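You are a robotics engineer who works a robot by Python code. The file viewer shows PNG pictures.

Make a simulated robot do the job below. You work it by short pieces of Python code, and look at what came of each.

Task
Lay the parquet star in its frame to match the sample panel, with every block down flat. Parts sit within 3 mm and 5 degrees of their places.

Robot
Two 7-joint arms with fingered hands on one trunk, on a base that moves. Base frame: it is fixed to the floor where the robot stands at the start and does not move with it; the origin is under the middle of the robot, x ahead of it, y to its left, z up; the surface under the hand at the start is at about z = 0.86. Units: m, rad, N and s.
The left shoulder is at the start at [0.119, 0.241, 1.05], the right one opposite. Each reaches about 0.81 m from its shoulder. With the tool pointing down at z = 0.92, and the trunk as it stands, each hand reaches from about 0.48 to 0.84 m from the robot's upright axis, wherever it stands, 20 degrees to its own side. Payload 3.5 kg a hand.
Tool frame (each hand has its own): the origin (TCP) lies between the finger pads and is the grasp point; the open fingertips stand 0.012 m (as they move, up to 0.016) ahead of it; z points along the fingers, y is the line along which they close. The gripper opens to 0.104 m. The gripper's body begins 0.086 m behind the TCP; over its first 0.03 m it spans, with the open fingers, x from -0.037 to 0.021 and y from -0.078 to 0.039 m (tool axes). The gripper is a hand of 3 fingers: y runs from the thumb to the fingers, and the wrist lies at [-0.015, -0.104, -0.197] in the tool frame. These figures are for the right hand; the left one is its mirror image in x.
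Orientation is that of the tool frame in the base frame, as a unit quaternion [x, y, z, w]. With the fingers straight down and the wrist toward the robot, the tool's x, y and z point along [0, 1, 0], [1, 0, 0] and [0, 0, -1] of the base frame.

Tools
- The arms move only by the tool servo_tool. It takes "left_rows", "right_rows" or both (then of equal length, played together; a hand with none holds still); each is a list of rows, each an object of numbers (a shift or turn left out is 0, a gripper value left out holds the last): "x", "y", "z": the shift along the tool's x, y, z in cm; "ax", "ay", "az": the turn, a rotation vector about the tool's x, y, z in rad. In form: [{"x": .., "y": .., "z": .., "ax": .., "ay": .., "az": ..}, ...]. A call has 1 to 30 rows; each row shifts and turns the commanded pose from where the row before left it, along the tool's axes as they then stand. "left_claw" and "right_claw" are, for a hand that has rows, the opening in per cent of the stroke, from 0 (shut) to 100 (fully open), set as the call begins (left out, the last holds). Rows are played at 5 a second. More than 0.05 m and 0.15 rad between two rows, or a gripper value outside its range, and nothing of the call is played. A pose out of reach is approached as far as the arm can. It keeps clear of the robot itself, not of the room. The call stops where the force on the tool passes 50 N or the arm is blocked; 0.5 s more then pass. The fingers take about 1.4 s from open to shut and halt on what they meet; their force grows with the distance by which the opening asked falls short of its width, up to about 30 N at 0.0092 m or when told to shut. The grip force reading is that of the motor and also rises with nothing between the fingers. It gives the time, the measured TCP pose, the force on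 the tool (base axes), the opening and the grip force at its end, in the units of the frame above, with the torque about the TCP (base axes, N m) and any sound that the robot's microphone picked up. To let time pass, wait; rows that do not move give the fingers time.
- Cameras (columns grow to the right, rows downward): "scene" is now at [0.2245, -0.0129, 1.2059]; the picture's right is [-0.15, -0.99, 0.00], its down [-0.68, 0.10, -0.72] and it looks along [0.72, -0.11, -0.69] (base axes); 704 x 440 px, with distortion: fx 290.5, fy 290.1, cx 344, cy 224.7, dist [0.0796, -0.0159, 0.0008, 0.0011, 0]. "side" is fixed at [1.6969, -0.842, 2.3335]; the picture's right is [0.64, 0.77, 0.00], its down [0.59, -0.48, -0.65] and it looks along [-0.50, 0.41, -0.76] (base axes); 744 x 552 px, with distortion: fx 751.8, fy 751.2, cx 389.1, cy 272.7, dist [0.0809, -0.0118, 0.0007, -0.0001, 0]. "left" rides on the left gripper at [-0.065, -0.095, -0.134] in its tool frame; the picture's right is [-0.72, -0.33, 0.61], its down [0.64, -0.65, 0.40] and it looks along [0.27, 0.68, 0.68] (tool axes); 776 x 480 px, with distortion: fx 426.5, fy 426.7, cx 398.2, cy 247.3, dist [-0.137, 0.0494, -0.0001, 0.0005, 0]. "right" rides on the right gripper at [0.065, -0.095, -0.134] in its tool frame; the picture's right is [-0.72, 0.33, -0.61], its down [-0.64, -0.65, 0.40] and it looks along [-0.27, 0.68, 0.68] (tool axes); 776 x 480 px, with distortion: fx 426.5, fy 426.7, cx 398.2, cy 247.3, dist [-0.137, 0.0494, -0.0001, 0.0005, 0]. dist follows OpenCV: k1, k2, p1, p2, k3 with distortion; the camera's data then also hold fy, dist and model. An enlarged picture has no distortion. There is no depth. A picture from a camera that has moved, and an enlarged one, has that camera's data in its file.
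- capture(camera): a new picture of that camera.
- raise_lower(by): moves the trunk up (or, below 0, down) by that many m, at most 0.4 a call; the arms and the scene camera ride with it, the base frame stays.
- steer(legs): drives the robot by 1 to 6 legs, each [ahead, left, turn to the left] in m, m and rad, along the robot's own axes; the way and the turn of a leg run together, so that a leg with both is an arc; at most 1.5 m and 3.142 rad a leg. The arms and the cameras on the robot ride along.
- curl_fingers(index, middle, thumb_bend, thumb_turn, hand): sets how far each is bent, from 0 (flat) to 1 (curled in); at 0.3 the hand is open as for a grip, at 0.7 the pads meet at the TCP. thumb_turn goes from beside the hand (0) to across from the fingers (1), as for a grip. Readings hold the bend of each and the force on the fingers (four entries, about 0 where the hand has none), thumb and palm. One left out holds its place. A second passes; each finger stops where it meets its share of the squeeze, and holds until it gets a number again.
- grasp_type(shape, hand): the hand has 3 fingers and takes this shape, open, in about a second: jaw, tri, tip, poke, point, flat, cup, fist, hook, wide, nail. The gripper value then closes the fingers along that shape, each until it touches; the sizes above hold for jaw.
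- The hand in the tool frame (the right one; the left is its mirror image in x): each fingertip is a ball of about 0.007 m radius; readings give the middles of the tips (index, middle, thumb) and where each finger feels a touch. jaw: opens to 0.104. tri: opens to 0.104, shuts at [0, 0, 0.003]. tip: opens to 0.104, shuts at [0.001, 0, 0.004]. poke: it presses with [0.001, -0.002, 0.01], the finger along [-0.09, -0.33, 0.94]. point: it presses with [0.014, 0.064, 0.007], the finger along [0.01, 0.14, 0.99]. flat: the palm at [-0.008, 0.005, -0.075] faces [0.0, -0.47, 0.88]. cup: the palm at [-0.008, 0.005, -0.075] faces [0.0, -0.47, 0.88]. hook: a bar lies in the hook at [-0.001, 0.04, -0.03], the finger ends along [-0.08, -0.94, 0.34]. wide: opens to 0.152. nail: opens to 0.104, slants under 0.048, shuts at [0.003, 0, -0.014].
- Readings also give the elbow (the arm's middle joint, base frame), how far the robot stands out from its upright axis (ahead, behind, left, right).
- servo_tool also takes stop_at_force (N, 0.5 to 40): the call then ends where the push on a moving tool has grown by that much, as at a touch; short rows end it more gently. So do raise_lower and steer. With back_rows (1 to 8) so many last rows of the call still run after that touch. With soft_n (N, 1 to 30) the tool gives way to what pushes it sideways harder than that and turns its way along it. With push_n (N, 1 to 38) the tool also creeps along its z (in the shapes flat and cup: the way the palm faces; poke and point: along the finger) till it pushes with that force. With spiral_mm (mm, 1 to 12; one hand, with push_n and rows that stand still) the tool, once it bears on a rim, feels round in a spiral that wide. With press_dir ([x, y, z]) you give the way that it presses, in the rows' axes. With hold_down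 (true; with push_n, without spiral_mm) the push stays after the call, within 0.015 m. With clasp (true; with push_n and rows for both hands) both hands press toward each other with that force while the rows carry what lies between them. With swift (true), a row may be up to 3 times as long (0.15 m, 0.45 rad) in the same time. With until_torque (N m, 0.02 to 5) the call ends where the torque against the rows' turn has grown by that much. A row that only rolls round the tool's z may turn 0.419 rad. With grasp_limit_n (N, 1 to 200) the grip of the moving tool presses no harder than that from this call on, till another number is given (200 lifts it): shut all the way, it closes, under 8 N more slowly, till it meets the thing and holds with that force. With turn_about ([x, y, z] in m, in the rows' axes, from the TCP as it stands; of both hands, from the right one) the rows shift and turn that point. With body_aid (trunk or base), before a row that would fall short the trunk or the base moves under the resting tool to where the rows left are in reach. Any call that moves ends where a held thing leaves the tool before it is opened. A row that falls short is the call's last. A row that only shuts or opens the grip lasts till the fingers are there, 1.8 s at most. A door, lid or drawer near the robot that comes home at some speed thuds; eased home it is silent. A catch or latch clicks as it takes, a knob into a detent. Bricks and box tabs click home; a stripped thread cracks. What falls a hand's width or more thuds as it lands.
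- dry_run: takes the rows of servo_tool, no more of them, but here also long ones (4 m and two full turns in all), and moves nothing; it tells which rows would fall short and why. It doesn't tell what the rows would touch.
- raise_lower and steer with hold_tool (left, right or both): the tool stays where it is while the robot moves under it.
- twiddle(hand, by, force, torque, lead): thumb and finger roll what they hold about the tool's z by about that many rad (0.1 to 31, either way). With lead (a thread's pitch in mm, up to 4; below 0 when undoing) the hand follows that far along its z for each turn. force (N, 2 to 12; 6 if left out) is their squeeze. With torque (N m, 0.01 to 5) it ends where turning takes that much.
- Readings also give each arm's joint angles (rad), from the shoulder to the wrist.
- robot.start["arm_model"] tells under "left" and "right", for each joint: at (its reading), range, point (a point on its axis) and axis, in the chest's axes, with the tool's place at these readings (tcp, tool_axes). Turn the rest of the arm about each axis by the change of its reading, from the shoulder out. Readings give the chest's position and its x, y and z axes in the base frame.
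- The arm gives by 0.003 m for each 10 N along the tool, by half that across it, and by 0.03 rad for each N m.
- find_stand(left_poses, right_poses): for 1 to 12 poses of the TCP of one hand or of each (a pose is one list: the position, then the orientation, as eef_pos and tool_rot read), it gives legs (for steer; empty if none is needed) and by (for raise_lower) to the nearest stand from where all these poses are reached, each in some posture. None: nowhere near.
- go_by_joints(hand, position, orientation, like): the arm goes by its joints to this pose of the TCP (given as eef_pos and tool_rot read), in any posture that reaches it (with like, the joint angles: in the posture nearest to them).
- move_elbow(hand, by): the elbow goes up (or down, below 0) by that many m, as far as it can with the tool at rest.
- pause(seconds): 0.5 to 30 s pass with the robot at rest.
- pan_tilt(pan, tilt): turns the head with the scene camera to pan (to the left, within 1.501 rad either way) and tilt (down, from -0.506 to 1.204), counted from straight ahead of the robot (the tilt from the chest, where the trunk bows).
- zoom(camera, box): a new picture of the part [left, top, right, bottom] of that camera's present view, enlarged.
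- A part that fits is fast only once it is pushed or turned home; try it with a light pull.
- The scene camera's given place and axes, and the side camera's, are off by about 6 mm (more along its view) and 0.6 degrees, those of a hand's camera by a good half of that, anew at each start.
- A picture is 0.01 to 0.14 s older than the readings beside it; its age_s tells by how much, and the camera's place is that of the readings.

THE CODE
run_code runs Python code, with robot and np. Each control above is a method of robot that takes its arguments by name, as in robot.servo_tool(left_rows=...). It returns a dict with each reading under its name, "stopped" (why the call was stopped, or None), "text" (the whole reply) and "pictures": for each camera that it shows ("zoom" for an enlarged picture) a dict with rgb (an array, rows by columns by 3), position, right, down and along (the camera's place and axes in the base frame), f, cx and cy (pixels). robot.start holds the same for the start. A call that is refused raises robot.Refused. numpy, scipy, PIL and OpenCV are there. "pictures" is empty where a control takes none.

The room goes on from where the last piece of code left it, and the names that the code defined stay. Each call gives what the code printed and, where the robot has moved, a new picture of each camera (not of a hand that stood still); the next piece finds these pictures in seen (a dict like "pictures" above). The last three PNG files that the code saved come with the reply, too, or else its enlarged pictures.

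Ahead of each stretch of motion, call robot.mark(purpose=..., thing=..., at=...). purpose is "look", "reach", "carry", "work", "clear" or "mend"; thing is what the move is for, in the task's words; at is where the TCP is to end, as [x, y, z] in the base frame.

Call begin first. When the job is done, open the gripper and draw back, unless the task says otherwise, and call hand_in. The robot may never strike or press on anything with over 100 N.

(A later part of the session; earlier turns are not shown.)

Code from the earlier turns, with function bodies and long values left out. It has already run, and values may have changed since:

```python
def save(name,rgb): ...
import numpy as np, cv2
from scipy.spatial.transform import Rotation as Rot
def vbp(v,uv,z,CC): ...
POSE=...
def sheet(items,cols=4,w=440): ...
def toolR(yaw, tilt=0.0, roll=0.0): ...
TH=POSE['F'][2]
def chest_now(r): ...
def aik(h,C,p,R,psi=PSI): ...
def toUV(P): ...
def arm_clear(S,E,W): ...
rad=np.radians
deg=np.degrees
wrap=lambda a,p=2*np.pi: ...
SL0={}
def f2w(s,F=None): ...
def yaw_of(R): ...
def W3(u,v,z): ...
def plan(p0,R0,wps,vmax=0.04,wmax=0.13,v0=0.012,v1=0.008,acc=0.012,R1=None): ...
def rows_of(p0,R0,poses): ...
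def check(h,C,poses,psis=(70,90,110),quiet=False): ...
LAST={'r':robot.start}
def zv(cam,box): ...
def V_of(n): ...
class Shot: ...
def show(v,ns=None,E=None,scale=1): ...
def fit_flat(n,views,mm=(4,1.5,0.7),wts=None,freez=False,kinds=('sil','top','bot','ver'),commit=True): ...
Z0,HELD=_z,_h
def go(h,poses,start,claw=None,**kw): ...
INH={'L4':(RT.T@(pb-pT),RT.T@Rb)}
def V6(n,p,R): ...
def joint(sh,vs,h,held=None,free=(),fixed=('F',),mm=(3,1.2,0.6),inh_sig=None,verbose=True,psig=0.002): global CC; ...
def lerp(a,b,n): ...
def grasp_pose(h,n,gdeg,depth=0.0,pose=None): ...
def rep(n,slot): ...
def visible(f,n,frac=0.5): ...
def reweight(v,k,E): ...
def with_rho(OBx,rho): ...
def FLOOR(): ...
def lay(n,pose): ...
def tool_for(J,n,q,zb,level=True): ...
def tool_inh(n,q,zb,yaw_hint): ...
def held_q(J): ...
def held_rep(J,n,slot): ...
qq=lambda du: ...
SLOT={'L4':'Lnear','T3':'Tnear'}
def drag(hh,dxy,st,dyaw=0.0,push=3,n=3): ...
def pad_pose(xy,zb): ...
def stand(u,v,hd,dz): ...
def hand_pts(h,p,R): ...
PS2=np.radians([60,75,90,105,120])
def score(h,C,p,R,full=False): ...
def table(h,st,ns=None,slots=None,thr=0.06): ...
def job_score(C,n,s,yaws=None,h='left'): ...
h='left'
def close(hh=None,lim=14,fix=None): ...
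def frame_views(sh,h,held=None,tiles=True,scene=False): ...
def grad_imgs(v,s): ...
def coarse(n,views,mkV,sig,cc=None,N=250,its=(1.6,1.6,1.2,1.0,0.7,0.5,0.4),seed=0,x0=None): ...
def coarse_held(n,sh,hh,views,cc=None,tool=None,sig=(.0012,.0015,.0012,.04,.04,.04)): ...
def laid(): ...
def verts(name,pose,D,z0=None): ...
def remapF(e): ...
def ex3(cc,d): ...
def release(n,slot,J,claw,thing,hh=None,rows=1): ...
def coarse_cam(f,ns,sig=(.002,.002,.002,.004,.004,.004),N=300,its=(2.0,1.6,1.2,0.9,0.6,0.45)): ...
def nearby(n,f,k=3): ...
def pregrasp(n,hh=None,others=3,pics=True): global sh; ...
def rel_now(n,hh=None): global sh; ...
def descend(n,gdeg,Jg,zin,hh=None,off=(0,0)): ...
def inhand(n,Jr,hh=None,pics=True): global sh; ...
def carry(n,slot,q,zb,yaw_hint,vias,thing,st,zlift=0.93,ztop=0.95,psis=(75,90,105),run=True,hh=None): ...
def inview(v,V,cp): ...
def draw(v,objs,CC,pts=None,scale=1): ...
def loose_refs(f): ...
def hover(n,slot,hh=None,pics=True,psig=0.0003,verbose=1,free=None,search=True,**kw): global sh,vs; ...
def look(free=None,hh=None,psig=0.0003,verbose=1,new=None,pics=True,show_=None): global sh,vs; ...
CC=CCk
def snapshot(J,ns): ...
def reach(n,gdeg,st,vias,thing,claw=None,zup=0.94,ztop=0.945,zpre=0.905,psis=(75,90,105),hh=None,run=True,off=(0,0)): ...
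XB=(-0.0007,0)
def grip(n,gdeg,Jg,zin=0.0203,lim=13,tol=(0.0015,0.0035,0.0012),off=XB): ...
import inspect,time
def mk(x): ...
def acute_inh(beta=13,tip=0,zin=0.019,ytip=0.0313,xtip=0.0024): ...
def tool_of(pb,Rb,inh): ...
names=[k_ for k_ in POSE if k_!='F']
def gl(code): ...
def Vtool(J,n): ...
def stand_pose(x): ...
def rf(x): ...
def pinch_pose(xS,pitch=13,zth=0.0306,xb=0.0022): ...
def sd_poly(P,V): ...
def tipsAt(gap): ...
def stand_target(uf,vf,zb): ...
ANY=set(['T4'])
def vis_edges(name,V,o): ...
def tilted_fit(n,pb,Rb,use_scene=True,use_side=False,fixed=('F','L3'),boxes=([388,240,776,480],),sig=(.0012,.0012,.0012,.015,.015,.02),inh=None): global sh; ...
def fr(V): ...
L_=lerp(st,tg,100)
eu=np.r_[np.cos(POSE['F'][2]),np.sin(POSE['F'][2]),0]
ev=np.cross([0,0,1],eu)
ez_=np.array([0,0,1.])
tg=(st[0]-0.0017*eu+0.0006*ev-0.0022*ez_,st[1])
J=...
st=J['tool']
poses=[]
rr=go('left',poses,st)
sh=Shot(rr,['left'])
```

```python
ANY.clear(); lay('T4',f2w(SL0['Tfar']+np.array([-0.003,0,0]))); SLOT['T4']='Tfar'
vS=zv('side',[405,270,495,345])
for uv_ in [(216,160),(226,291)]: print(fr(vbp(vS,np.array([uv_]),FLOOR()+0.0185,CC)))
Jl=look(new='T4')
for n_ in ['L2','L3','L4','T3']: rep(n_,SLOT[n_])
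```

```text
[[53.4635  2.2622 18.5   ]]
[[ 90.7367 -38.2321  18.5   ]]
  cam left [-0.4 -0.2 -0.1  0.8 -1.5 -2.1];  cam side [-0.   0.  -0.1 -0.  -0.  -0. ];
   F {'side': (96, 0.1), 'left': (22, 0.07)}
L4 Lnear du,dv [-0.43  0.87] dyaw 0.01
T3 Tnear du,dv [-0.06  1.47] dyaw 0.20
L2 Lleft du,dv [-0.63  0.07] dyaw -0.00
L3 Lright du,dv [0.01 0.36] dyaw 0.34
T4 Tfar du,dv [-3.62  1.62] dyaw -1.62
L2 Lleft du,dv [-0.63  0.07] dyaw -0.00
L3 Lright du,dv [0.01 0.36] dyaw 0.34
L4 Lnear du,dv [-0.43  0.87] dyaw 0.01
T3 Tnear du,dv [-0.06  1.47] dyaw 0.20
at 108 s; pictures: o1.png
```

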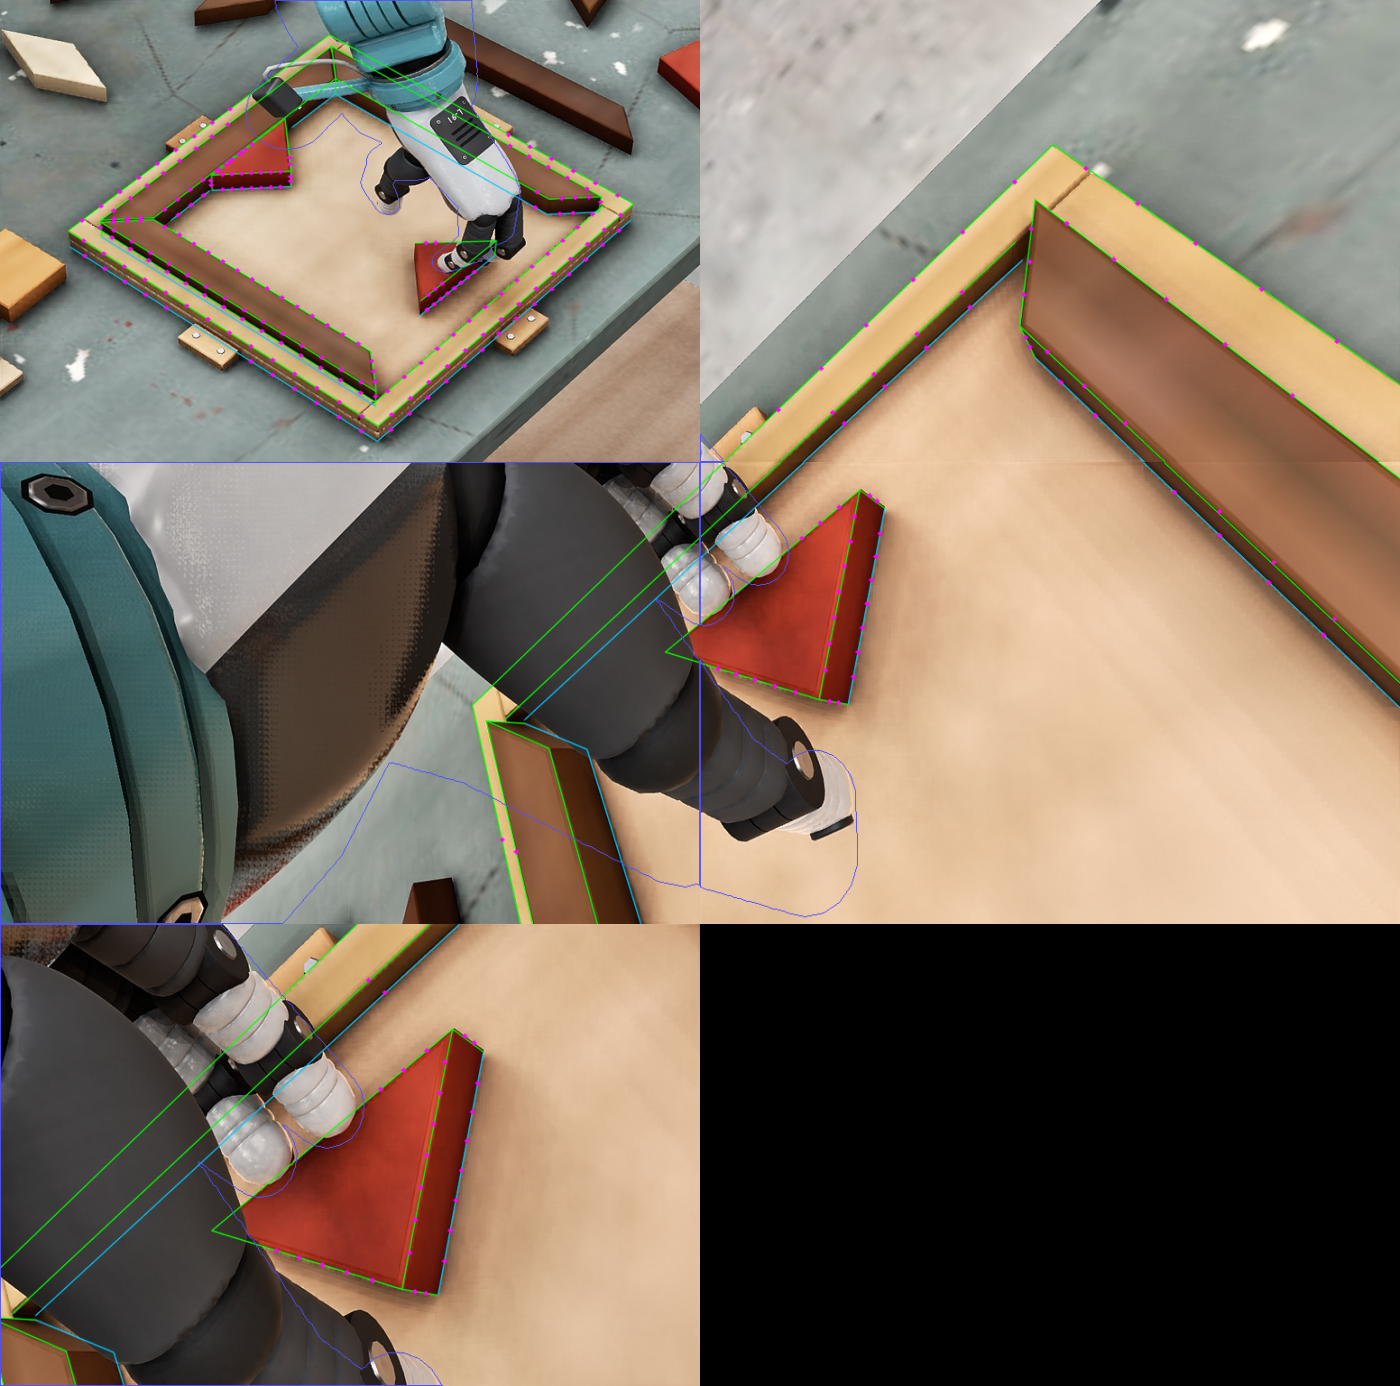

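```python
todo=[n_ for n_ in names if n_ not in SLOT]; print(todo)
def yr(hh,C,xy,z,ys=range(-180,180,10),thr=0.06):
    ok=[y for y in ys if score(hh,C,np.r_[xy,z],toolR(TH+rad(y)))>thr]
    if not ok: return '-'
    segs=[];a=ok[0];b=a
    for y in ok[1:]:
        if y==b+10: b=y
        else: segs.append((a,b)); a=b=y
    segs.append((a,b)); return segs
t0=time.time()
PTS={'Tright':(f2w(SL0['Tright'])[:2],0.905),'Tleft':(f2w(SL0['Tleft'])[:2],0.905),'T1':(POSE['T1'][:2],0.885),'T2':(POSE['T2'][:2],0.885)}
for hh,sts in (('left',[(0.115,-0.22,-45,0.15),(0.115,0.0,-50,0.1),(0.115,0.2,-60,0.08),(0.115,-0.45,-10,0.1),(0.115,-0.3,-20,0.2)]),('right',[(0.115,-0.05,50,0.1),(0.115,-0.15,55,0.1),(0.115,-0.05,35,0.15),(0.115,0.1,35,0.15),(0.115,-0.25,60,0.15),(0.115,-0.1,20,0.1)])):
    for s_ in sts:
        C=stand(*s_); print(hh,s_,{k_:yr(hh,C,*v_) for k_,v_ in PTS.items()})
C=chest_now(LAST['r']); print('now',{k_:yr('left',C,*v_) for k_,v_ in PTS.items()})
print(time.time()-t0)
```

```text
['W1', 'T1', 'B1', 'Q2', 'L1', 'B2', 'B3', 'W4', 'T2', 'B4', 'Q3', 'Q4', 'W2', 'W3', 'Q1']
left (0.115, -0.22, -45, 0.15) {'Tright': [(-140, 120)], 'Tleft': [(-180, 120)], 'T1': [(-40, 100)], 'T2': [(-180, -160), (70, 170)]}
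left (0.115, 0.0, -50, 0.1) {'Tright': [(-120, 60)], 'Tleft': [(-170, 90)], 'T1': [(-100, 120)], 'T2': [(-180, -100), (-30, 0), (40, 170)]}
left (0.115, 0.2, -60, 0.08) {'Tright': [(-80, -10)], 'Tleft': [(-130, 70)], 'T1': [(-120, 100)], 'T2': [(-180, 30), (130, 170)]}
left (0.115, -0.45, -10, 0.1) {'Tright': [(-90, 100)], 'Tleft': [(-60, 110)], 'T1': '-', 'T2': [(-180, -100), (120, 170)]}
left (0.115, -0.3, -20, 0.2) {'Tright': [(-80, 60)], 'Tleft': [(-70, 90)], 'T1': '-', 'T2': [(-180, -80), (50, 170)]}
right (0.115, -0.05, 50, 0.1) {'Tright': [(-80, -80), (110, 150)], 'Tleft': [(-180, -180), (-100, 0), (80, 170)], 'T1': [(-60, 90)], 'T2': '-'}
right (0.115, -0.15, 55, 0.1) {'Tright': [(-180, -180), (150, 150), (170, 170)], 'Tleft': [(-180, -170), (-90, -10), (110, 170)], 'T1': [(-30, 80)], 'T2': '-'}
right (0.115, -0.05, 35, 0.15) {'Tright': [(-140, -80), (110, 120)], 'Tleft': [(-120, 0), (80, 130)], 'T1': [(0, 50)], 'T2': [(-180, -170), (130, 170)]}
right (0.115, 0.1, 35, 0.15) {'Tright': [(-140, 70)], 'Tleft': [(-140, 120)], 'T1': [(-60, 70)], 'T2': [(30, 130)]}
right (0.115, -0.25, 60, 0.15) {'Tright': [(-180, -150), (170, 170)], 'Tleft': [(-110, -10), (110, 150)], 'T1': '-', 'T2': [(-120, -120)]}
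right (0.115, -0.1, 20, 0.1) {'Tright': [(-110, -80)], 'Tleft': [(-80, 0), (90, 100)], 'T1': '-', 'T2': '-'}
now {'Tright': [(-180, 30), (50, 50)], 'Tleft': [(-120, 60)], 'T1': [(-10, 100)], 'T2': '-'}
1.614877462387085
at 108 s; pictures: none, as the robot has not moved
```

```python
print([ (j_['range']) for j_ in robot.start['arm_model']['left']['joints']] if 'joints' in robot.start['arm_model']['left'] else robot.start['arm_model']['left'])
print(np.degrees(PS2))
def det(hh,C,xy,z,y,psis=(60,75,90,105,120)):
    a=aik(hh,C,np.r_[xy,z],toolR(TH+rad(y)),psi=np.radians(psis))
    if a is None: print(y,None); return
    q,mg,E,W,d,S=a; print('yaw',y,'d %.3f'%d,'mg',mg.round(2),'q',q[int(np.argmax(mg))].round(2),'E',toUV(E[int(np.argmax(mg))])[0].round(2),'S',toUV(S)[0].round(2))
for s_ in [(0.115,-0.22,-45,0.15),(0.115,-0.292,-45,0.15),(0.115,-0.292,-58,0.15)]:
    C=stand(*s_); print(s_)
    for y in (0,45,70,90): det('left',C,*PTS['Tright'],y)
    for y in (120,150,182): det('left',C,*PTS['T2'],y)
print(LAST['r']['left_joint angles'])
```

```text
{'at': [2.34642, 0.69115, -1.04912, 1.82771, 1.5612, -2.0101, 1.10375], 'range': [[-1.15192, 2.96706], [-0.40143, 2.56563], [-2.56563, 2.56563], [0.03491, 2.51327], [-2.86234, 2.86234], [-2.00713, 2.00713], [-3.00197, 3.00197]], 'point': [[0.02, 0.1735, 0.0], [0.02, 0.2405, 0.0], [0.0698, 0.2982, 0.0488], [0.1873, 0.4136, 0.184], [0.1944, 0.3544, 0.2562], [0.1763, 0.2014, 0.3663], [0.2203, 0.2014, 0.3333]], 'axis': [[0.0, -1.0, 0.0], [-0.7001, 0.0, 0.714], [-0.5502, -0.6374, -0.5395], [0.8338, -0.384, -0.3967], [0.0956, 0.8081, -0.5812], [-0.5357, -0.4503, -0.7143], [-0.8, -0.0001, 0.6]], 'slides': [False, False, False, False, False, False, False], 'tcp': [0.3314, 0.1863, 0.2058], 'tool_axes': [[-0.0001, 1.0, 0.0], [0.9606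, 0.0001, 0.2778], [0.2778, 0.0, -0.9606]]}
[ 60.  75.  90. 105. 120.]
(0.115, -0.22, -45, 0.15)
yaw 0 d 0.397 mg [0.03 0.55 0.67 0.54 0.43] q [ 1.16  1.24 -1.27  1.84  0.71 -1.34  1.5 ] E [0.6  0.02 1.15] S [ 0.33 -0.09  1.2 ]
yaw 45 d 0.448 mg [ 0.24  0.38  0.22  0.09 -0.01] q [ 1.71  0.97 -1.93  1.59  1.06 -1.63  2.26] E [ 0.63 -0.07  1.2 ] S [ 0.33 -0.09  1.2 ]
yaw 70 d 0.492 mg [ 0.33  0.24  0.08 -0.05 -0.15] q [ 1.87  0.76 -2.24  1.33  1.46 -1.61  2.55] E [ 0.63 -0.12  1.23] S [ 0.33 -0.09  1.2 ]
yaw 90 d 0.527 mg [ 0.29  0.16  0.02 -0.1  -0.2 ] q [ 1.79  0.69 -2.18  1.08  1.63 -1.71  2.69] E [ 0.63 -0.15  1.21] S [ 0.33 -0.09  1.2 ]
yaw 120 d 0.293 mg [ 0.21  0.22  0.22  0.1  -0.14] q [ 1.71  0.78 -2.08  2.29  1.87 -1.42 -2.  ] E [ 0.63 -0.12  1.19] S [ 0.33 -0.09  1.2 ]
yaw 150 d 0.293 mg [0.13 0.23 0.23 0.23 0.05] q [ 1.71  0.98 -2.08  2.29  1.93 -1.24 -1.76] E [ 0.63 -0.06  1.19] S [ 0.33 -0.09  1.2 ]
yaw 182 d 0.276 mg [-0.03  0.16  0.16  0.16  0.16] q [ 1.72  1.22 -2.11  2.35  1.89 -1.01 -1.44] E [0.61 0.01 1.19] S [ 0.33 -0.09  1.2 ]
(0.115, -0.292, -45, 0.15)
yaw 0 d 0.376 mg [-0.35  0.33  0.57  0.57  0.49] q [ 0.46  1.4  -0.56  1.94  0.7  -1.26  1.39] E [0.57 0.01 1.15] S [ 0.33 -0.17  1.2 ]
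yaw 45 d 0.417 mg [0.08 0.41 0.25 0.11 0.01] q [ 1.75  1.19 -1.98  1.75  0.99 -1.59  2.22] E [ 0.62 -0.07  1.2 ] S [ 0.33 -0.17  1.2 ]
yaw 70 d 0.459 mg [ 0.21  0.26  0.09 -0.05 -0.16] q [ 1.7   1.06 -1.92  1.53  1.2  -1.75  2.5 ] E [ 0.63 -0.11  1.19] S [ 0.33 -0.17  1.2 ]
yaw 90 d 0.495 mg [ 0.29  0.18  0.02 -0.12 -0.24] q [ 1.89  0.9  -2.27  1.31  1.57 -1.67  2.71] E [ 0.63 -0.15  1.23] S [ 0.33 -0.17  1.2 ]
yaw 120 d 0.241 mg [ 0.02  0.02  0.02  0.02 -0.22] q [ 1.99  0.86 -2.5   2.49  1.78 -1.21 -2.04] E [ 0.63 -0.16  1.24] S [ 0.33 -0.17  1.2 ]
yaw 150 d 0.251 mg [-0.08  0.06  0.06  0.06 -0.06] q [ 1.71  1.26 -2.15  2.45  1.79 -1.32 -1.82] E [ 0.61 -0.05  1.19] S [ 0.33 -0.17  1.2 ]
yaw 182 d 0.247 mg [-0.53  0.05  0.05  0.05  0.05] q [ 1.79  1.53 -2.24  2.47  1.81 -1.14 -1.58] E [0.57 0.02 1.19] S [ 0.33 -0.17  1.2 ]
(0.115, -0.292, -58, 0.15)
yaw 0 d 0.347 mg [-1.18 -0.44  0.13  0.45  0.45] q [-0.66  1.02  0.75  2.06  0.61 -1.37  1.14] E [ 0.54 -0.01  1.09] S [ 0.35 -0.22  1.2 ]
yaw 45 d 0.380 mg [-0.31 -1.18  0.25  0.11  0.  ] q [-0.37  1.39  0.28  1.92  0.78 -1.76  2.08] E [ 0.61 -0.06  1.15] S [ 0.35 -0.22  1.2 ]
yaw 70 d 0.420 mg [-0.35  0.26  0.08 -0.08 -0.19] q [ 1.9   1.47 -2.13  1.73  1.16 -1.75  2.53] E [ 0.63 -0.11  1.2 ] S [ 0.35 -0.22  1.2 ]
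yaw 90 d 0.456 mg [-0.11  0.18  0.   -0.16 -0.29] q [ 1.72  1.39 -1.94  1.55  1.34 -1.83  2.74] E [ 0.64 -0.13  1.2 ] S [ 0.35 -0.22  1.2 ]
yaw 120 d 0.197 mg [-0.24 -0.14 -0.14 -0.14 -0.26] q [ 1.55  1.41 -2.13  2.65  1.54 -1.49 -1.95] E [ 0.64 -0.12  1.18] S [ 0.35 -0.22  1.2 ]
yaw 150 d 0.213 mg [-1.99 -0.21 -0.08 -0.08 -0.15] q [-0.79  1.22  0.37  2.6   1.6  -1.64 -1.82] E [ 0.57 -0.02  1.12] S [ 0.35 -0.22  1.2 ]
yaw 182 d 0.219 mg [-0.85 -0.28 -0.06 -0.06 -0.06] q [-1.08  0.95  0.72  2.57  1.64 -1.5  -1.65] E [0.49 0.04 1.13] S [ 0.35 -0.22  1.2 ]
[1.136, 2.004, -1.297, 1.641, 1.408, -0.894, 0.848]
at 108 s; pictures: none, as the robot has not moved
```

```python
sh=Shot(LAST['r'],['left'])
def remeasure(n):
    s_=Shot(LAST['r'],['left']); p0=POSE[n].copy(); v=s_.on('side',V_of(n),margin=1.8); r_=fit_flat(n,[v],mm=(3,1.2,0.7),commit=False)
    return v,r_,p0
v_,r_,p0=remeasure('Q4'); print(r_ if not isinstance(r_,tuple) else r_[0],p0,POSE['Q4']); save('a.png',show(v_,['Q4']))
print(deg(wrap(POSE['Q4'][2]-TH)))
st=Jl['tool']
rr=reach('Q4',270,st,[],'orange square',claw=67,run=False,off=XB)
```

```text
Q4 moved mm [0.55 0.02] deg -0.07  pts [40] med mm [0.08]
[ 1.0074 -0.4325  1.7366  0.    ] [ 1.0069 -0.4326  1.7379] [ 1.0069 -0.4326  1.7379]
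90.11197496165579
15 rows; hand-sample 0.162; reach 0.432..0.573 margin [-1.78 -0.95  0.24] arm clear [0.011 0.01  0.006]
   grip yaw 0.1
NOT RUN every row is in reach
left fingertips at the last pose, as now bent (base frame): [[1.024, -0.437, 0.876], [1.022, -0.419, 0.877], [0.963, -0.436, 0.878]]
at 108 s; pictures: scene, side, a.png
```

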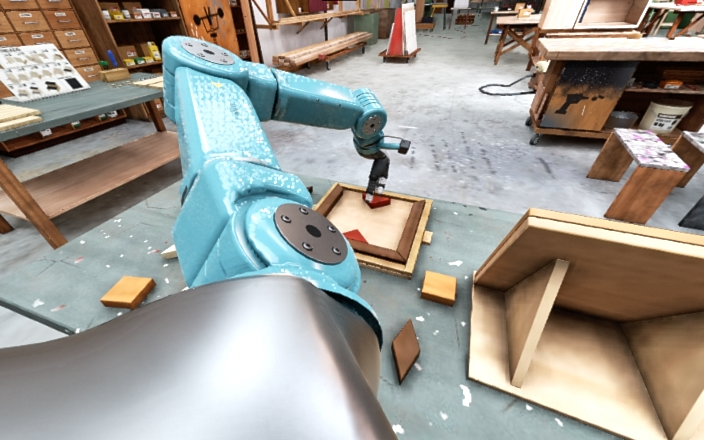

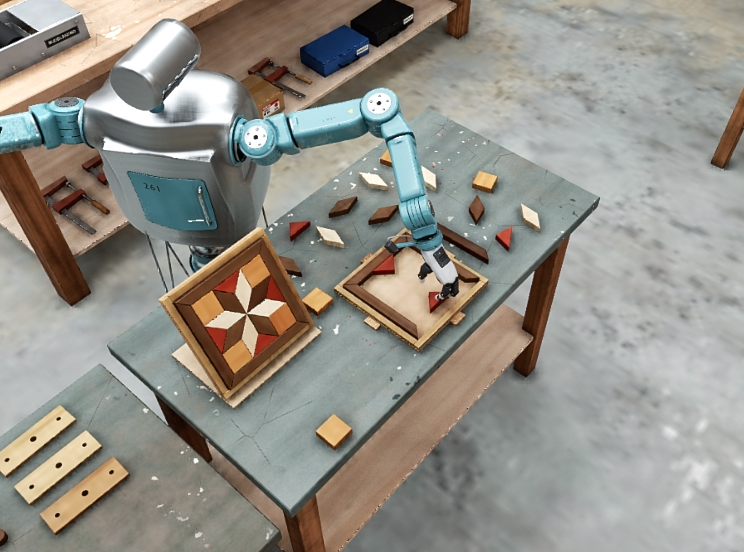

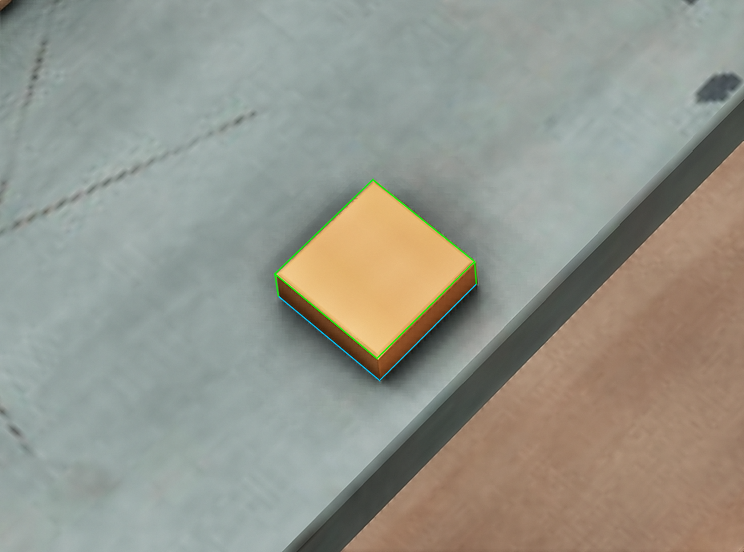

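```python
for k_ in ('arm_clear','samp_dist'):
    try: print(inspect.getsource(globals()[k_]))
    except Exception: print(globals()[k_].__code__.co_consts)
g_,Rg,w_=grasp_pose('left','Q4',270); C=chest_now(LAST['r'])
def cl(C,p,R,psis=(45,60,75,90,105)):
    a=aik('left',C,p,R,psi=np.radians(psis))
    if a is None: return None
    q,mg,E,W,d,S=a; return 'd %.3f'%d,arm_clear(S,E,W).round(3),mg.round(2),toUV(E[2])[0].round(3)
for roll in (0,-6,6):
  for z_ in (0.945,0.88): print(roll,z_,cl(C,np.r_[g_[:2],z_],toolR(yaw_of(Rg),0,rad(roll))))
for dz in (0.085,0.11,0.13):
    print(dz,cl(stand(0.113,-0.292,-58.4,dz),np.r_[g_[:2],0.88],Rg))
print(toUV(np.array(LAST['r']['chest position'])),LAST['r']['chest axes'])
```

```text
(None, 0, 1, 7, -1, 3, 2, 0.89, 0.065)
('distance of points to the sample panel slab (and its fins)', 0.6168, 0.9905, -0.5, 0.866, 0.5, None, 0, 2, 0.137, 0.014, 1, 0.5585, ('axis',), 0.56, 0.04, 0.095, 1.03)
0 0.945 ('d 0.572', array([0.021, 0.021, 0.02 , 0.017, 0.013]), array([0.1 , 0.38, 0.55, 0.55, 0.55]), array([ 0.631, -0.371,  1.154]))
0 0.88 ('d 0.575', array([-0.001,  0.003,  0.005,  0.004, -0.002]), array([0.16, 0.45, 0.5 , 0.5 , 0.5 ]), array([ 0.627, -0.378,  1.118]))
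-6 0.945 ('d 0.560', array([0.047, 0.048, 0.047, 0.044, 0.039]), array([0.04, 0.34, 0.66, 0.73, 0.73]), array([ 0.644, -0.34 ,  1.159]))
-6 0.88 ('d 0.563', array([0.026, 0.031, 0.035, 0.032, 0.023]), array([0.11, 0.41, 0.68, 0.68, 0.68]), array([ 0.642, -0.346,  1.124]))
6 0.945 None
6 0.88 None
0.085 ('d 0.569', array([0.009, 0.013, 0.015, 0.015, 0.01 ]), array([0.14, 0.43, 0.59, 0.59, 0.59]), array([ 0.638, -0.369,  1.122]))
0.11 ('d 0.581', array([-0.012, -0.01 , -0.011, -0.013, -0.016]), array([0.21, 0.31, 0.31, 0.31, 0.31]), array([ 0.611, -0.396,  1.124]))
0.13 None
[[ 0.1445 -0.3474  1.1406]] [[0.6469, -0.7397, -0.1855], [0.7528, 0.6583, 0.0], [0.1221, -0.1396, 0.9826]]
at 108 s; pictures: none, as the robot has not moved
```

```python
_grasp_pose=grasp_pose; TILT={}
def grasp_pose(h,n,gdeg,depth=0.0,pose=None):
    p,R,w=_grasp_pose(h,n,gdeg,depth,pose)
    if n in TILT:
        R1=R@Rot.from_rotvec([rad(TILT[n][0]),rad(TILT[n][1]),0]).as_matrix(); c=np.array([0.002,0,0.004]); p=p+R@c-R1@c; R=R1
    return p,R,w
def reach(n,gdeg,st,vias,thing,claw=None,zup=0.94,ztop=0.945,zpre=0.905,psis=(75,90,105),hh=None,run=True,off=XB,y0=None,yg=None):
    hh=hh or h; y0=yaw_of(st[1]); g,Rg,w=grasp_pose(hh,n,gdeg); g=g+Rg@np.r_[off,0]; yg=yaw_of(Rg)
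    wp=[np.r_[st[0][:2],max(zup,st[0][2]),y0]]+[np.r_[W3(a,b,c),TH+rad(d)] for a,b,c,d in vias]+[np.r_[g[:2],ztop,yg],np.r_[g[:2],zpre,yg]]
    poses=plan(*st,wp,v0=0.008,v1=0.007,acc=0.011,R1=Rg); o=check(hh,chest_now(LAST['r']),poses,psis=psis); print('   grip yaw %.1f'%deg(wrap(yg-TH)))
    dn=[(np.r_[g[:2],0.88],Rg)]; d=robot.dry_run(**{hh+'_rows':rows_of(*st,poses[-29:]+dn)})['text']
    if 'every row is in reach' not in d or o[:,0].min()<0.008 or not run: print('NOT RUN',d[:600]); return None
    robot.mark(purpose='reach',thing=thing,at=[float(g[0]),float(g[1]),0.88])
    return go(hh,poses,st,claw=claw)
TILT['Q4']=(0,-5)
rr=reach('Q4',270,st,[],'orange square',claw=67)
if rr: Jg=pregrasp('Q4')
```

```text
15 rows; hand-sample 0.161; reach 0.433..0.563 margin [-1.69 -0.64  0.24] arm clear [0.035 0.035 0.029]
   grip yaw 0.1
t 111.1 stop None | uvz [ 0.9222 -0.5929  0.9065] yaw -0.05 tilt [ 0.41 -5.05] F [0.2, 0.2, 0.3] gap 0.0711 grip 0.0 elb [ 0.637 -0.352  1.081] psi 119 chest z 1.1379
   err uvz mm [-0.87  0.76  1.53] deg [-0.12  0.39 -0.16] tips [[-0.0057, 0.0405, 0.0032], [0.0107, 0.0419, 0.004], [-0.0001, -0.0433, 0.0027]] ff [0.0, 0.1, 0.0, 0.1, 0.0, 0.1]
  cam left [-1.4 -0.3 -0.3 -0.6  1.4 -2.3];
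   Q4 {'left': (30, 0.07)}
   Q4 coarse [-0.8  0.1  0.6  0.2 -0.6 -0.6] moved [-0.02 -0.04] -0.02 tool [ 0.9224 -0.5923  0.9075] cam [ 0.9222 -0.5929  0.9065] eef [ 0.9246 -0.5934  0.9068]
at 111 s; pictures: scene, left, side, o1.png
```

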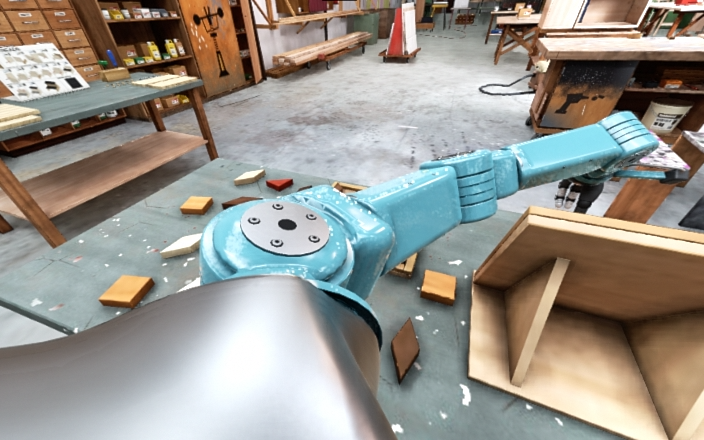

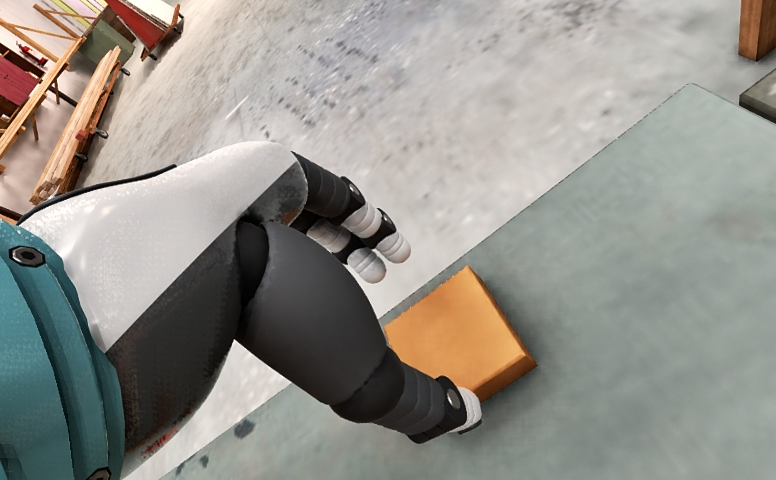

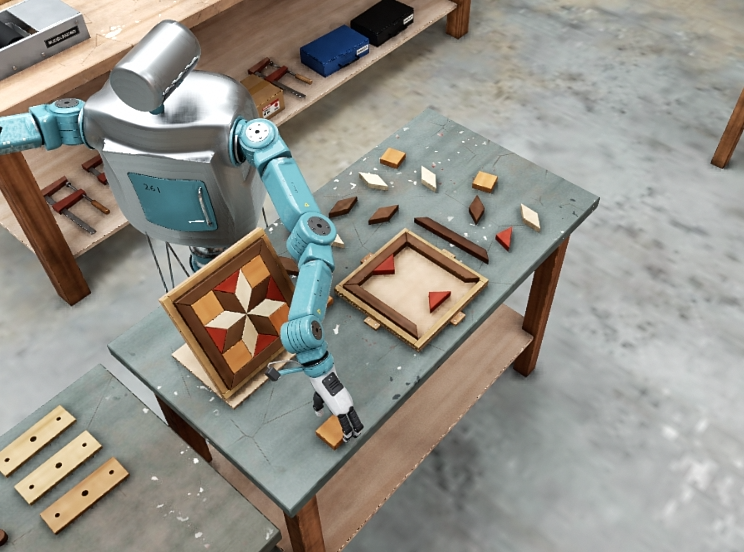

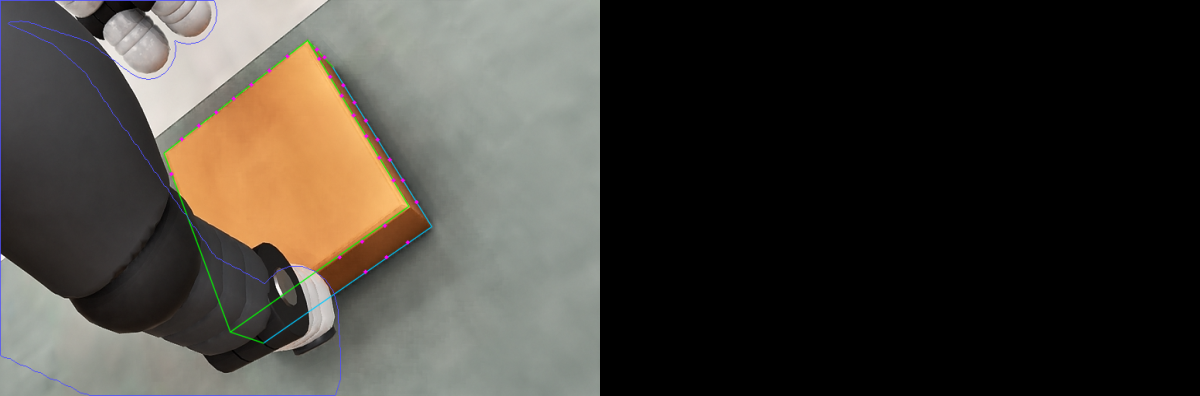

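```python
g_,Rg,w_=grasp_pose('left','Q4',270); print(cl(chest_now(LAST['r']),g_,Rg,psis=(105,119,130)))
gp,Jr,Jg=grip('Q4',270,Jg,zin=0.0198,lim=13)
```

```text
('d 0.564', array([ 0.02 ,  0.009, -0.001]), array([0.67, 0.67, 0.67]), array([ 0.627, -0.358,  1.056]))
t 112.4 stop None | uvz [ 0.9258 -0.5947  0.8777] yaw -0.03 tilt [-0.04 -4.89] F [0.3, 0.0, -0.2] gap 0.0711 grip 0.0 elb [ 0.633 -0.357  1.076] psi 114 chest z 1.1379
   err uvz mm [ 2.78 -1.04 -2.63] deg [ 0.11 -0.02 -0.12] tips [[-0.0057, 0.0405, 0.0032], [0.0107, 0.0419, 0.004], [-0.0001, -0.0433, 0.0027]] ff [0.0, 0.0, 0.0, 0.0, 0.0, 0.0]
   at grip: off in tool xyz mm [-0.16  1.76  1.72] yaw -0.05
   corrected [-0.28 -0.76 -1.47]
  closed t 114.2 gap 0.0512 grip 13.6 ff [3.6, 1.6, 0.0, 0.0, 5.2, 0.1] F [0.2, 1.1, -0.6] 
   tips [[-0.0057, 0.0306, 0.004], [0.0103, 0.0306, 0.0037], [0.0003, -0.0366, 0.0036]] touch [[-0.0061, 0.0259, 0.0037], [0.0098, 0.0264, 0.0037], [0.0003, -0.0295, 0.0025]]
   coarse [-0.3  0.5 -0.1] [-0.2 -0.5 -0.3] score 15.6
   in hand [ 3.1 -0.3 21.4] before 21.3 block z -1.1 tilt [-0.82 -0.43]
at 114 s; pictures: scene, left, side, o2.png
```

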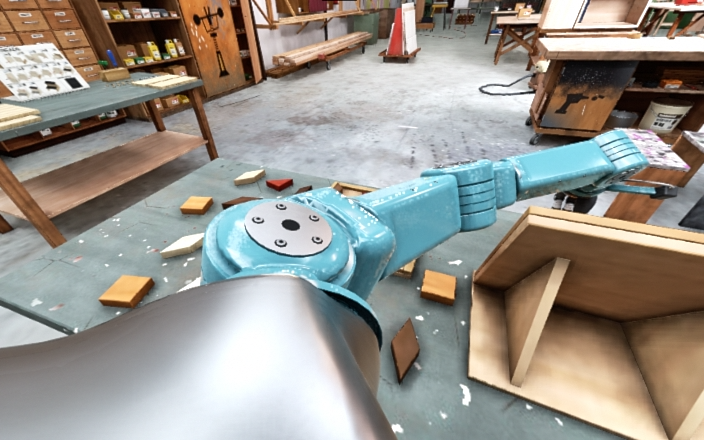

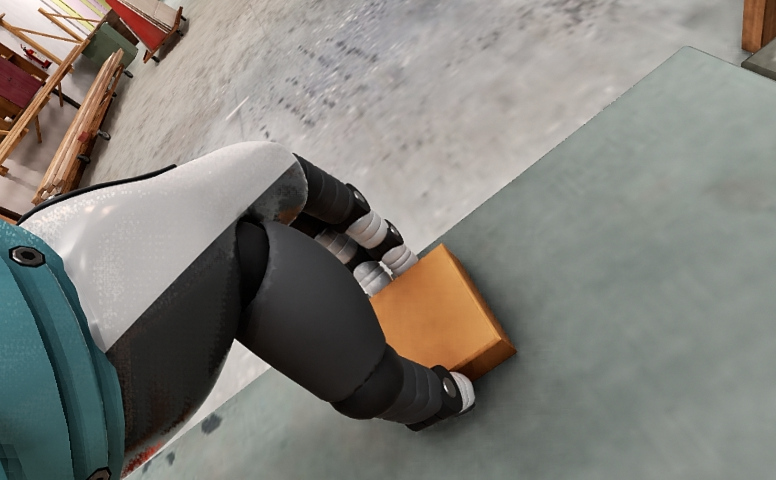

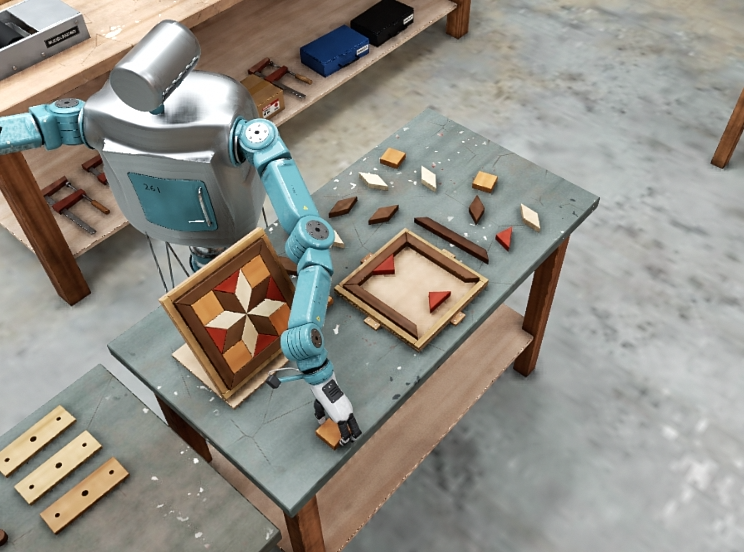

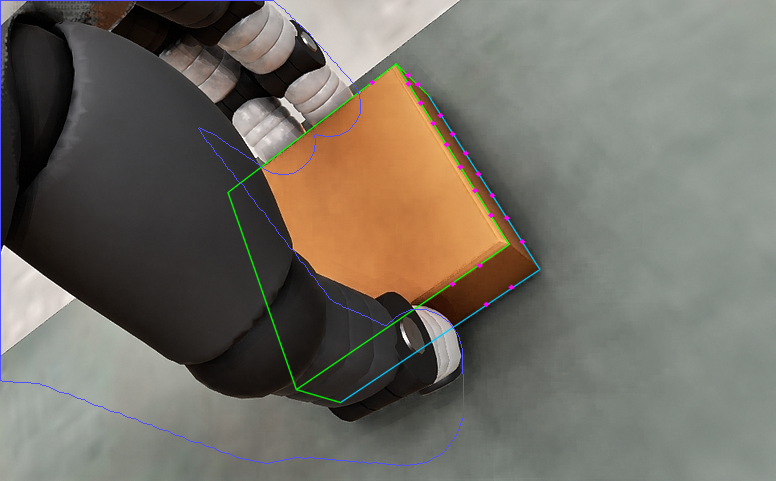

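```python
rr=carry('Q4','Q225',[-0.0655,-0.0660,0],0.025,-90,[(0.88,-0.38,0.955,-25)],'orange square',Jg['tool'],psis=(80,95,115))
if rr: J=hover('Q4','Q225')
```

```text
19 rows; hand-sample 0.130; reach 0.408..0.565 margin [-1.74 -0.13  0.39] arm clear [0.029 0.027 0.013]
t 118.5 stop None | uvz [ 0.7208 -0.2414  0.9173] yaw -89.94 tilt [ 0.7  -4.62] F [-0.4, 0.4, -0.1] gap 0.0479 grip 13.2 elb [0.526 0.012 1.178] psi 75 chest z 1.1381
   err uvz mm [-0.87 -0.02 -1.59] deg [-0.08 -0.57  0.12] tips [[-0.0064, 0.0287, 0.0034], [0.0115, 0.0294, 0.004], [0.0003, -0.0366, 0.0036]] ff [8.1, 4.7, 0.0, 0.1, 12.8, 0.0]
   coarse [-0.5  0.5 -0.2] [ 0.6  1.9 -0.3] score 25.2
  cam left [-2.2 -0.3 -4.  -8.2  8.6  3.1];  cam side [-0.   0.  -0.   0.   0.   0.1];
   F {'side': (98, 0.11), 'left': (16, 0.12)}
   Q4 {'side': (18, 0.29), 'left': (42, 0.05)}
   in-hand change [-0.59 -0.48  0.3 ] [-0.22 -2.93  0.52]
   held vs slot: du,dv mm [1.33 5.5 ] dyaw -0.25 bottom over floor mm [26.6 27.  26.2 25.7] tilt [ 0.49 -0.86] inh [ 2.7 -0.5 21.4]
   tool uvz [ 0.7212 -0.2378  0.9202] yaw -90.03
at 118 s; pictures: scene, left, side, o1.png
```

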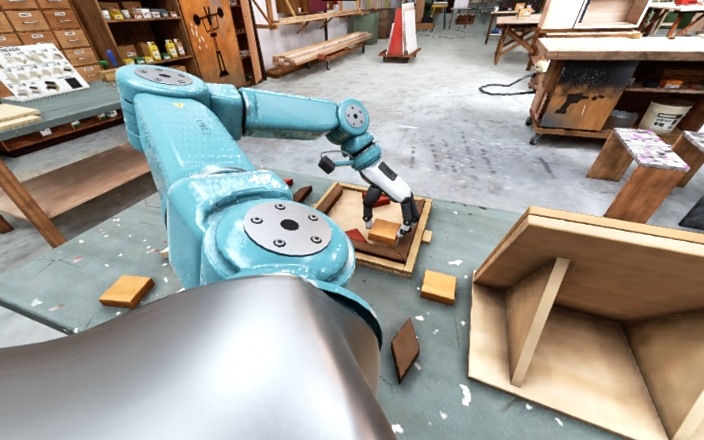

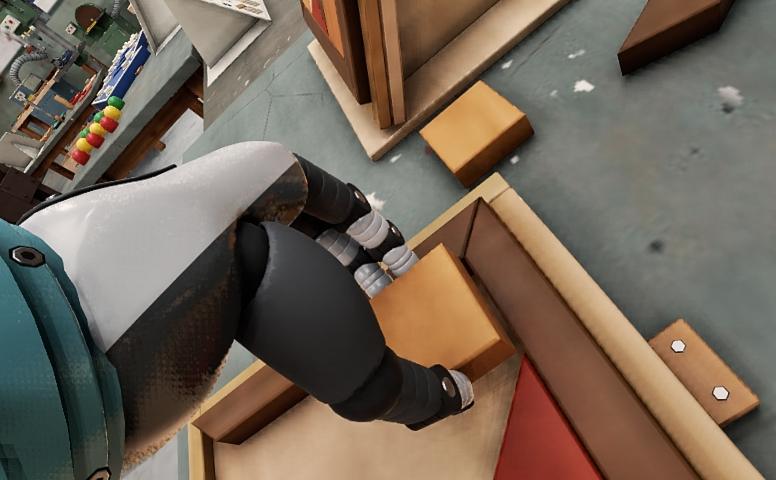

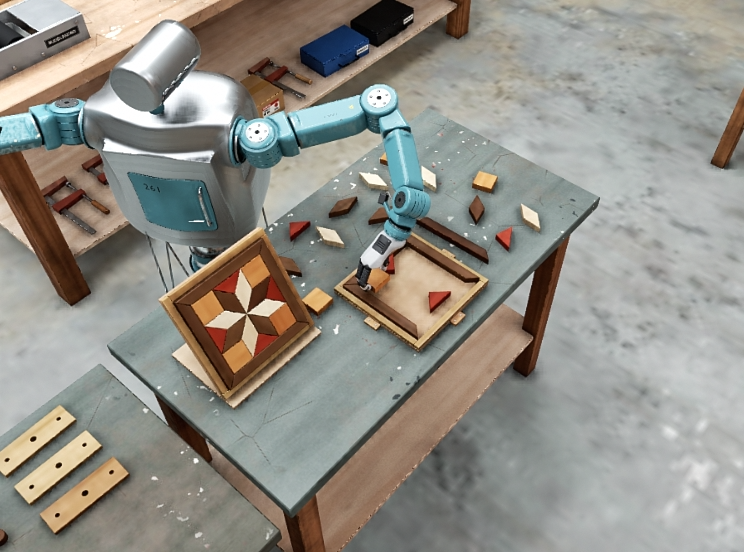

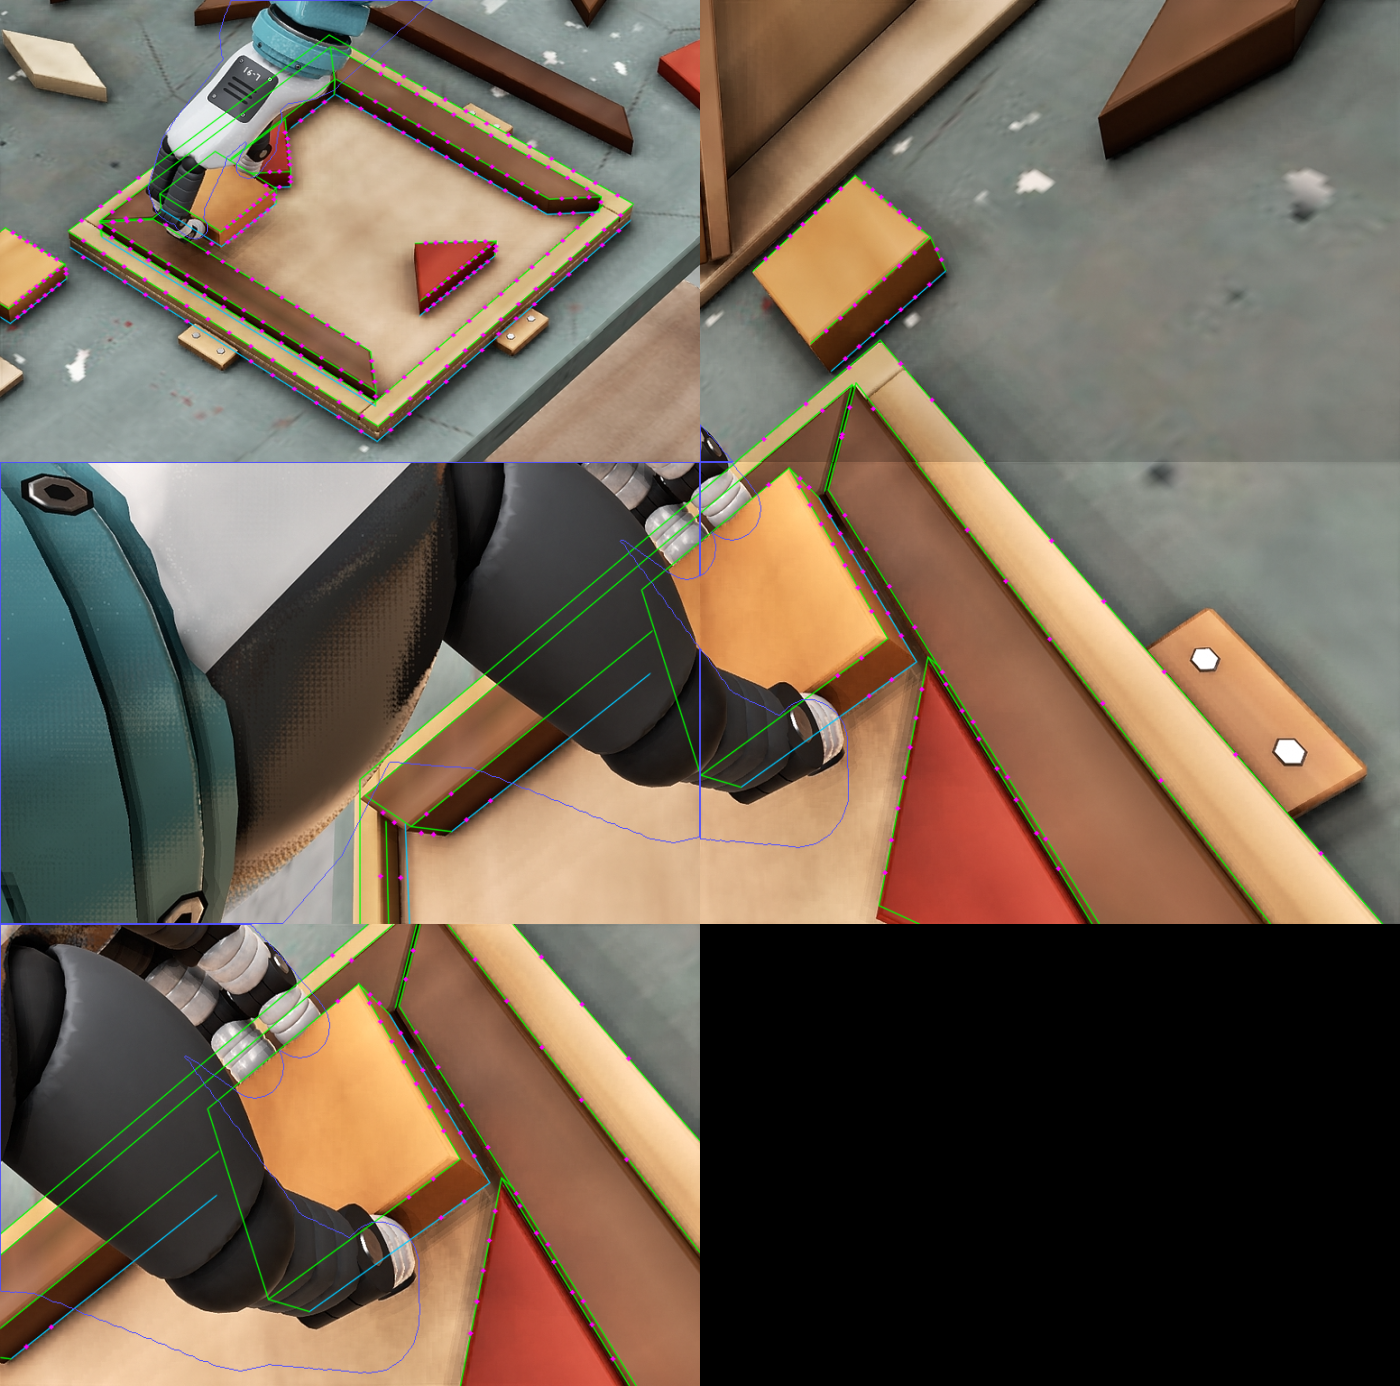

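```python
def hov(n,slot,search=True,scene=True,free=(),psig=0.0003,pics=True,verbose=2,cs=True):
    global sh
    sh=Shot(LAST['r'],[h]); f=sh.full[h]; pT,RT_=sh.tools[h]; HELD[n]=V6(n,pT+RT_@INH[n][0],RT_@INH[n][1])
    if search: coarse_held(n,sh,h,[f],sig=(.001,.001,.0005,.015,.015,.03))
    ld=[m for m in SLOT if m!=n]; ref=loose_refs(f)
    xc=coarse_cam(f,['F']+ld+list(ref)) if cs else None
    vs=frame_views(sh,h,held=n)+[sh.on('side',V_of(n),margin=2.2)]
    if scene and visible(sh.full['scene'],n,0.3): vs.append(sh.on('scene',V_of(n),margin=2.5))
    J=joint(sh,vs,h,held=n,free=list(free),fixed=['F']+[m for m in ld if m not in free]+list(ref),mm=(2.0,1.0,0.6),inh_sig=[.0008,.0008,.0005,.012,.012,.02],verbose=verbose,psig=psig,xc=xc)
    INH[n]=J['inh']; J['xc']=xc; held_rep(J,n,slot); print('   xc',None if xc is None else (xc*1000).round(1),'reading',toUV(pT)[0])
    if pics: save('o1.png',sheet(J['ims'][1:],2,700))
    return J
J=hov('Q4','Q225')
```

```text
coarse [0.5 0.1 0.3] [ 1.2 -0.7 -0.5] score 14.6
  cam left [-0.8  0.  -1.6 -4.8  6.   0.6];  cam scene [-0.4  1.   0.8  1.5 -0.8  1.1];  cam side [-0.   0.  -0.1  0.  -0.   0.1];
   F {'side': (131, 0.12), 'left': (15, 0.24), 'scene': (29, 0.08)}
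   L4 {'side': (16, 0.2), 'left': (24, 0.21), 'scene': (16, 0.27)}
   T3 {'side': (23, 0.13), 'left': (15, 0.02), 'scene': (17, 0.07)}
   L2 {'side': (64, 0.07), 'scene': (15, 0.11)}
   L3 {'side': (60, 0.07), 'left': (16, 0.14), 'scene': (6, 0.11)}
   T4 {'side': (40, 0.05), 'scene': (13, 0.11)}
   Q3 {'side': (58, 0.16), 'left': (30, 0.14), 'scene': (2, 0.07)}
   Q4 {'side': (36, 0.18), 'left': (42, 0.09), 'scene': (28, 0.09)}
   in-hand change [-0.5  -0.26 -0.93] [-0.57  0.54  0.31]
   held vs slot: du,dv mm [0.69 4.28] dyaw -0.08 bottom over floor mm [25.  25.6 24.5 23.9] tilt [ 0.67 -1.18] inh [ 2.5 -1.  20.8]
   tool uvz [ 0.7208 -0.2395  0.918 ] yaw -89.98
   xc [-1.   1.5 -2.3 -0.3  5.5 -1. ] reading [ 0.7208 -0.2414  0.9173]
at 118 s; pictures: o1.png
```

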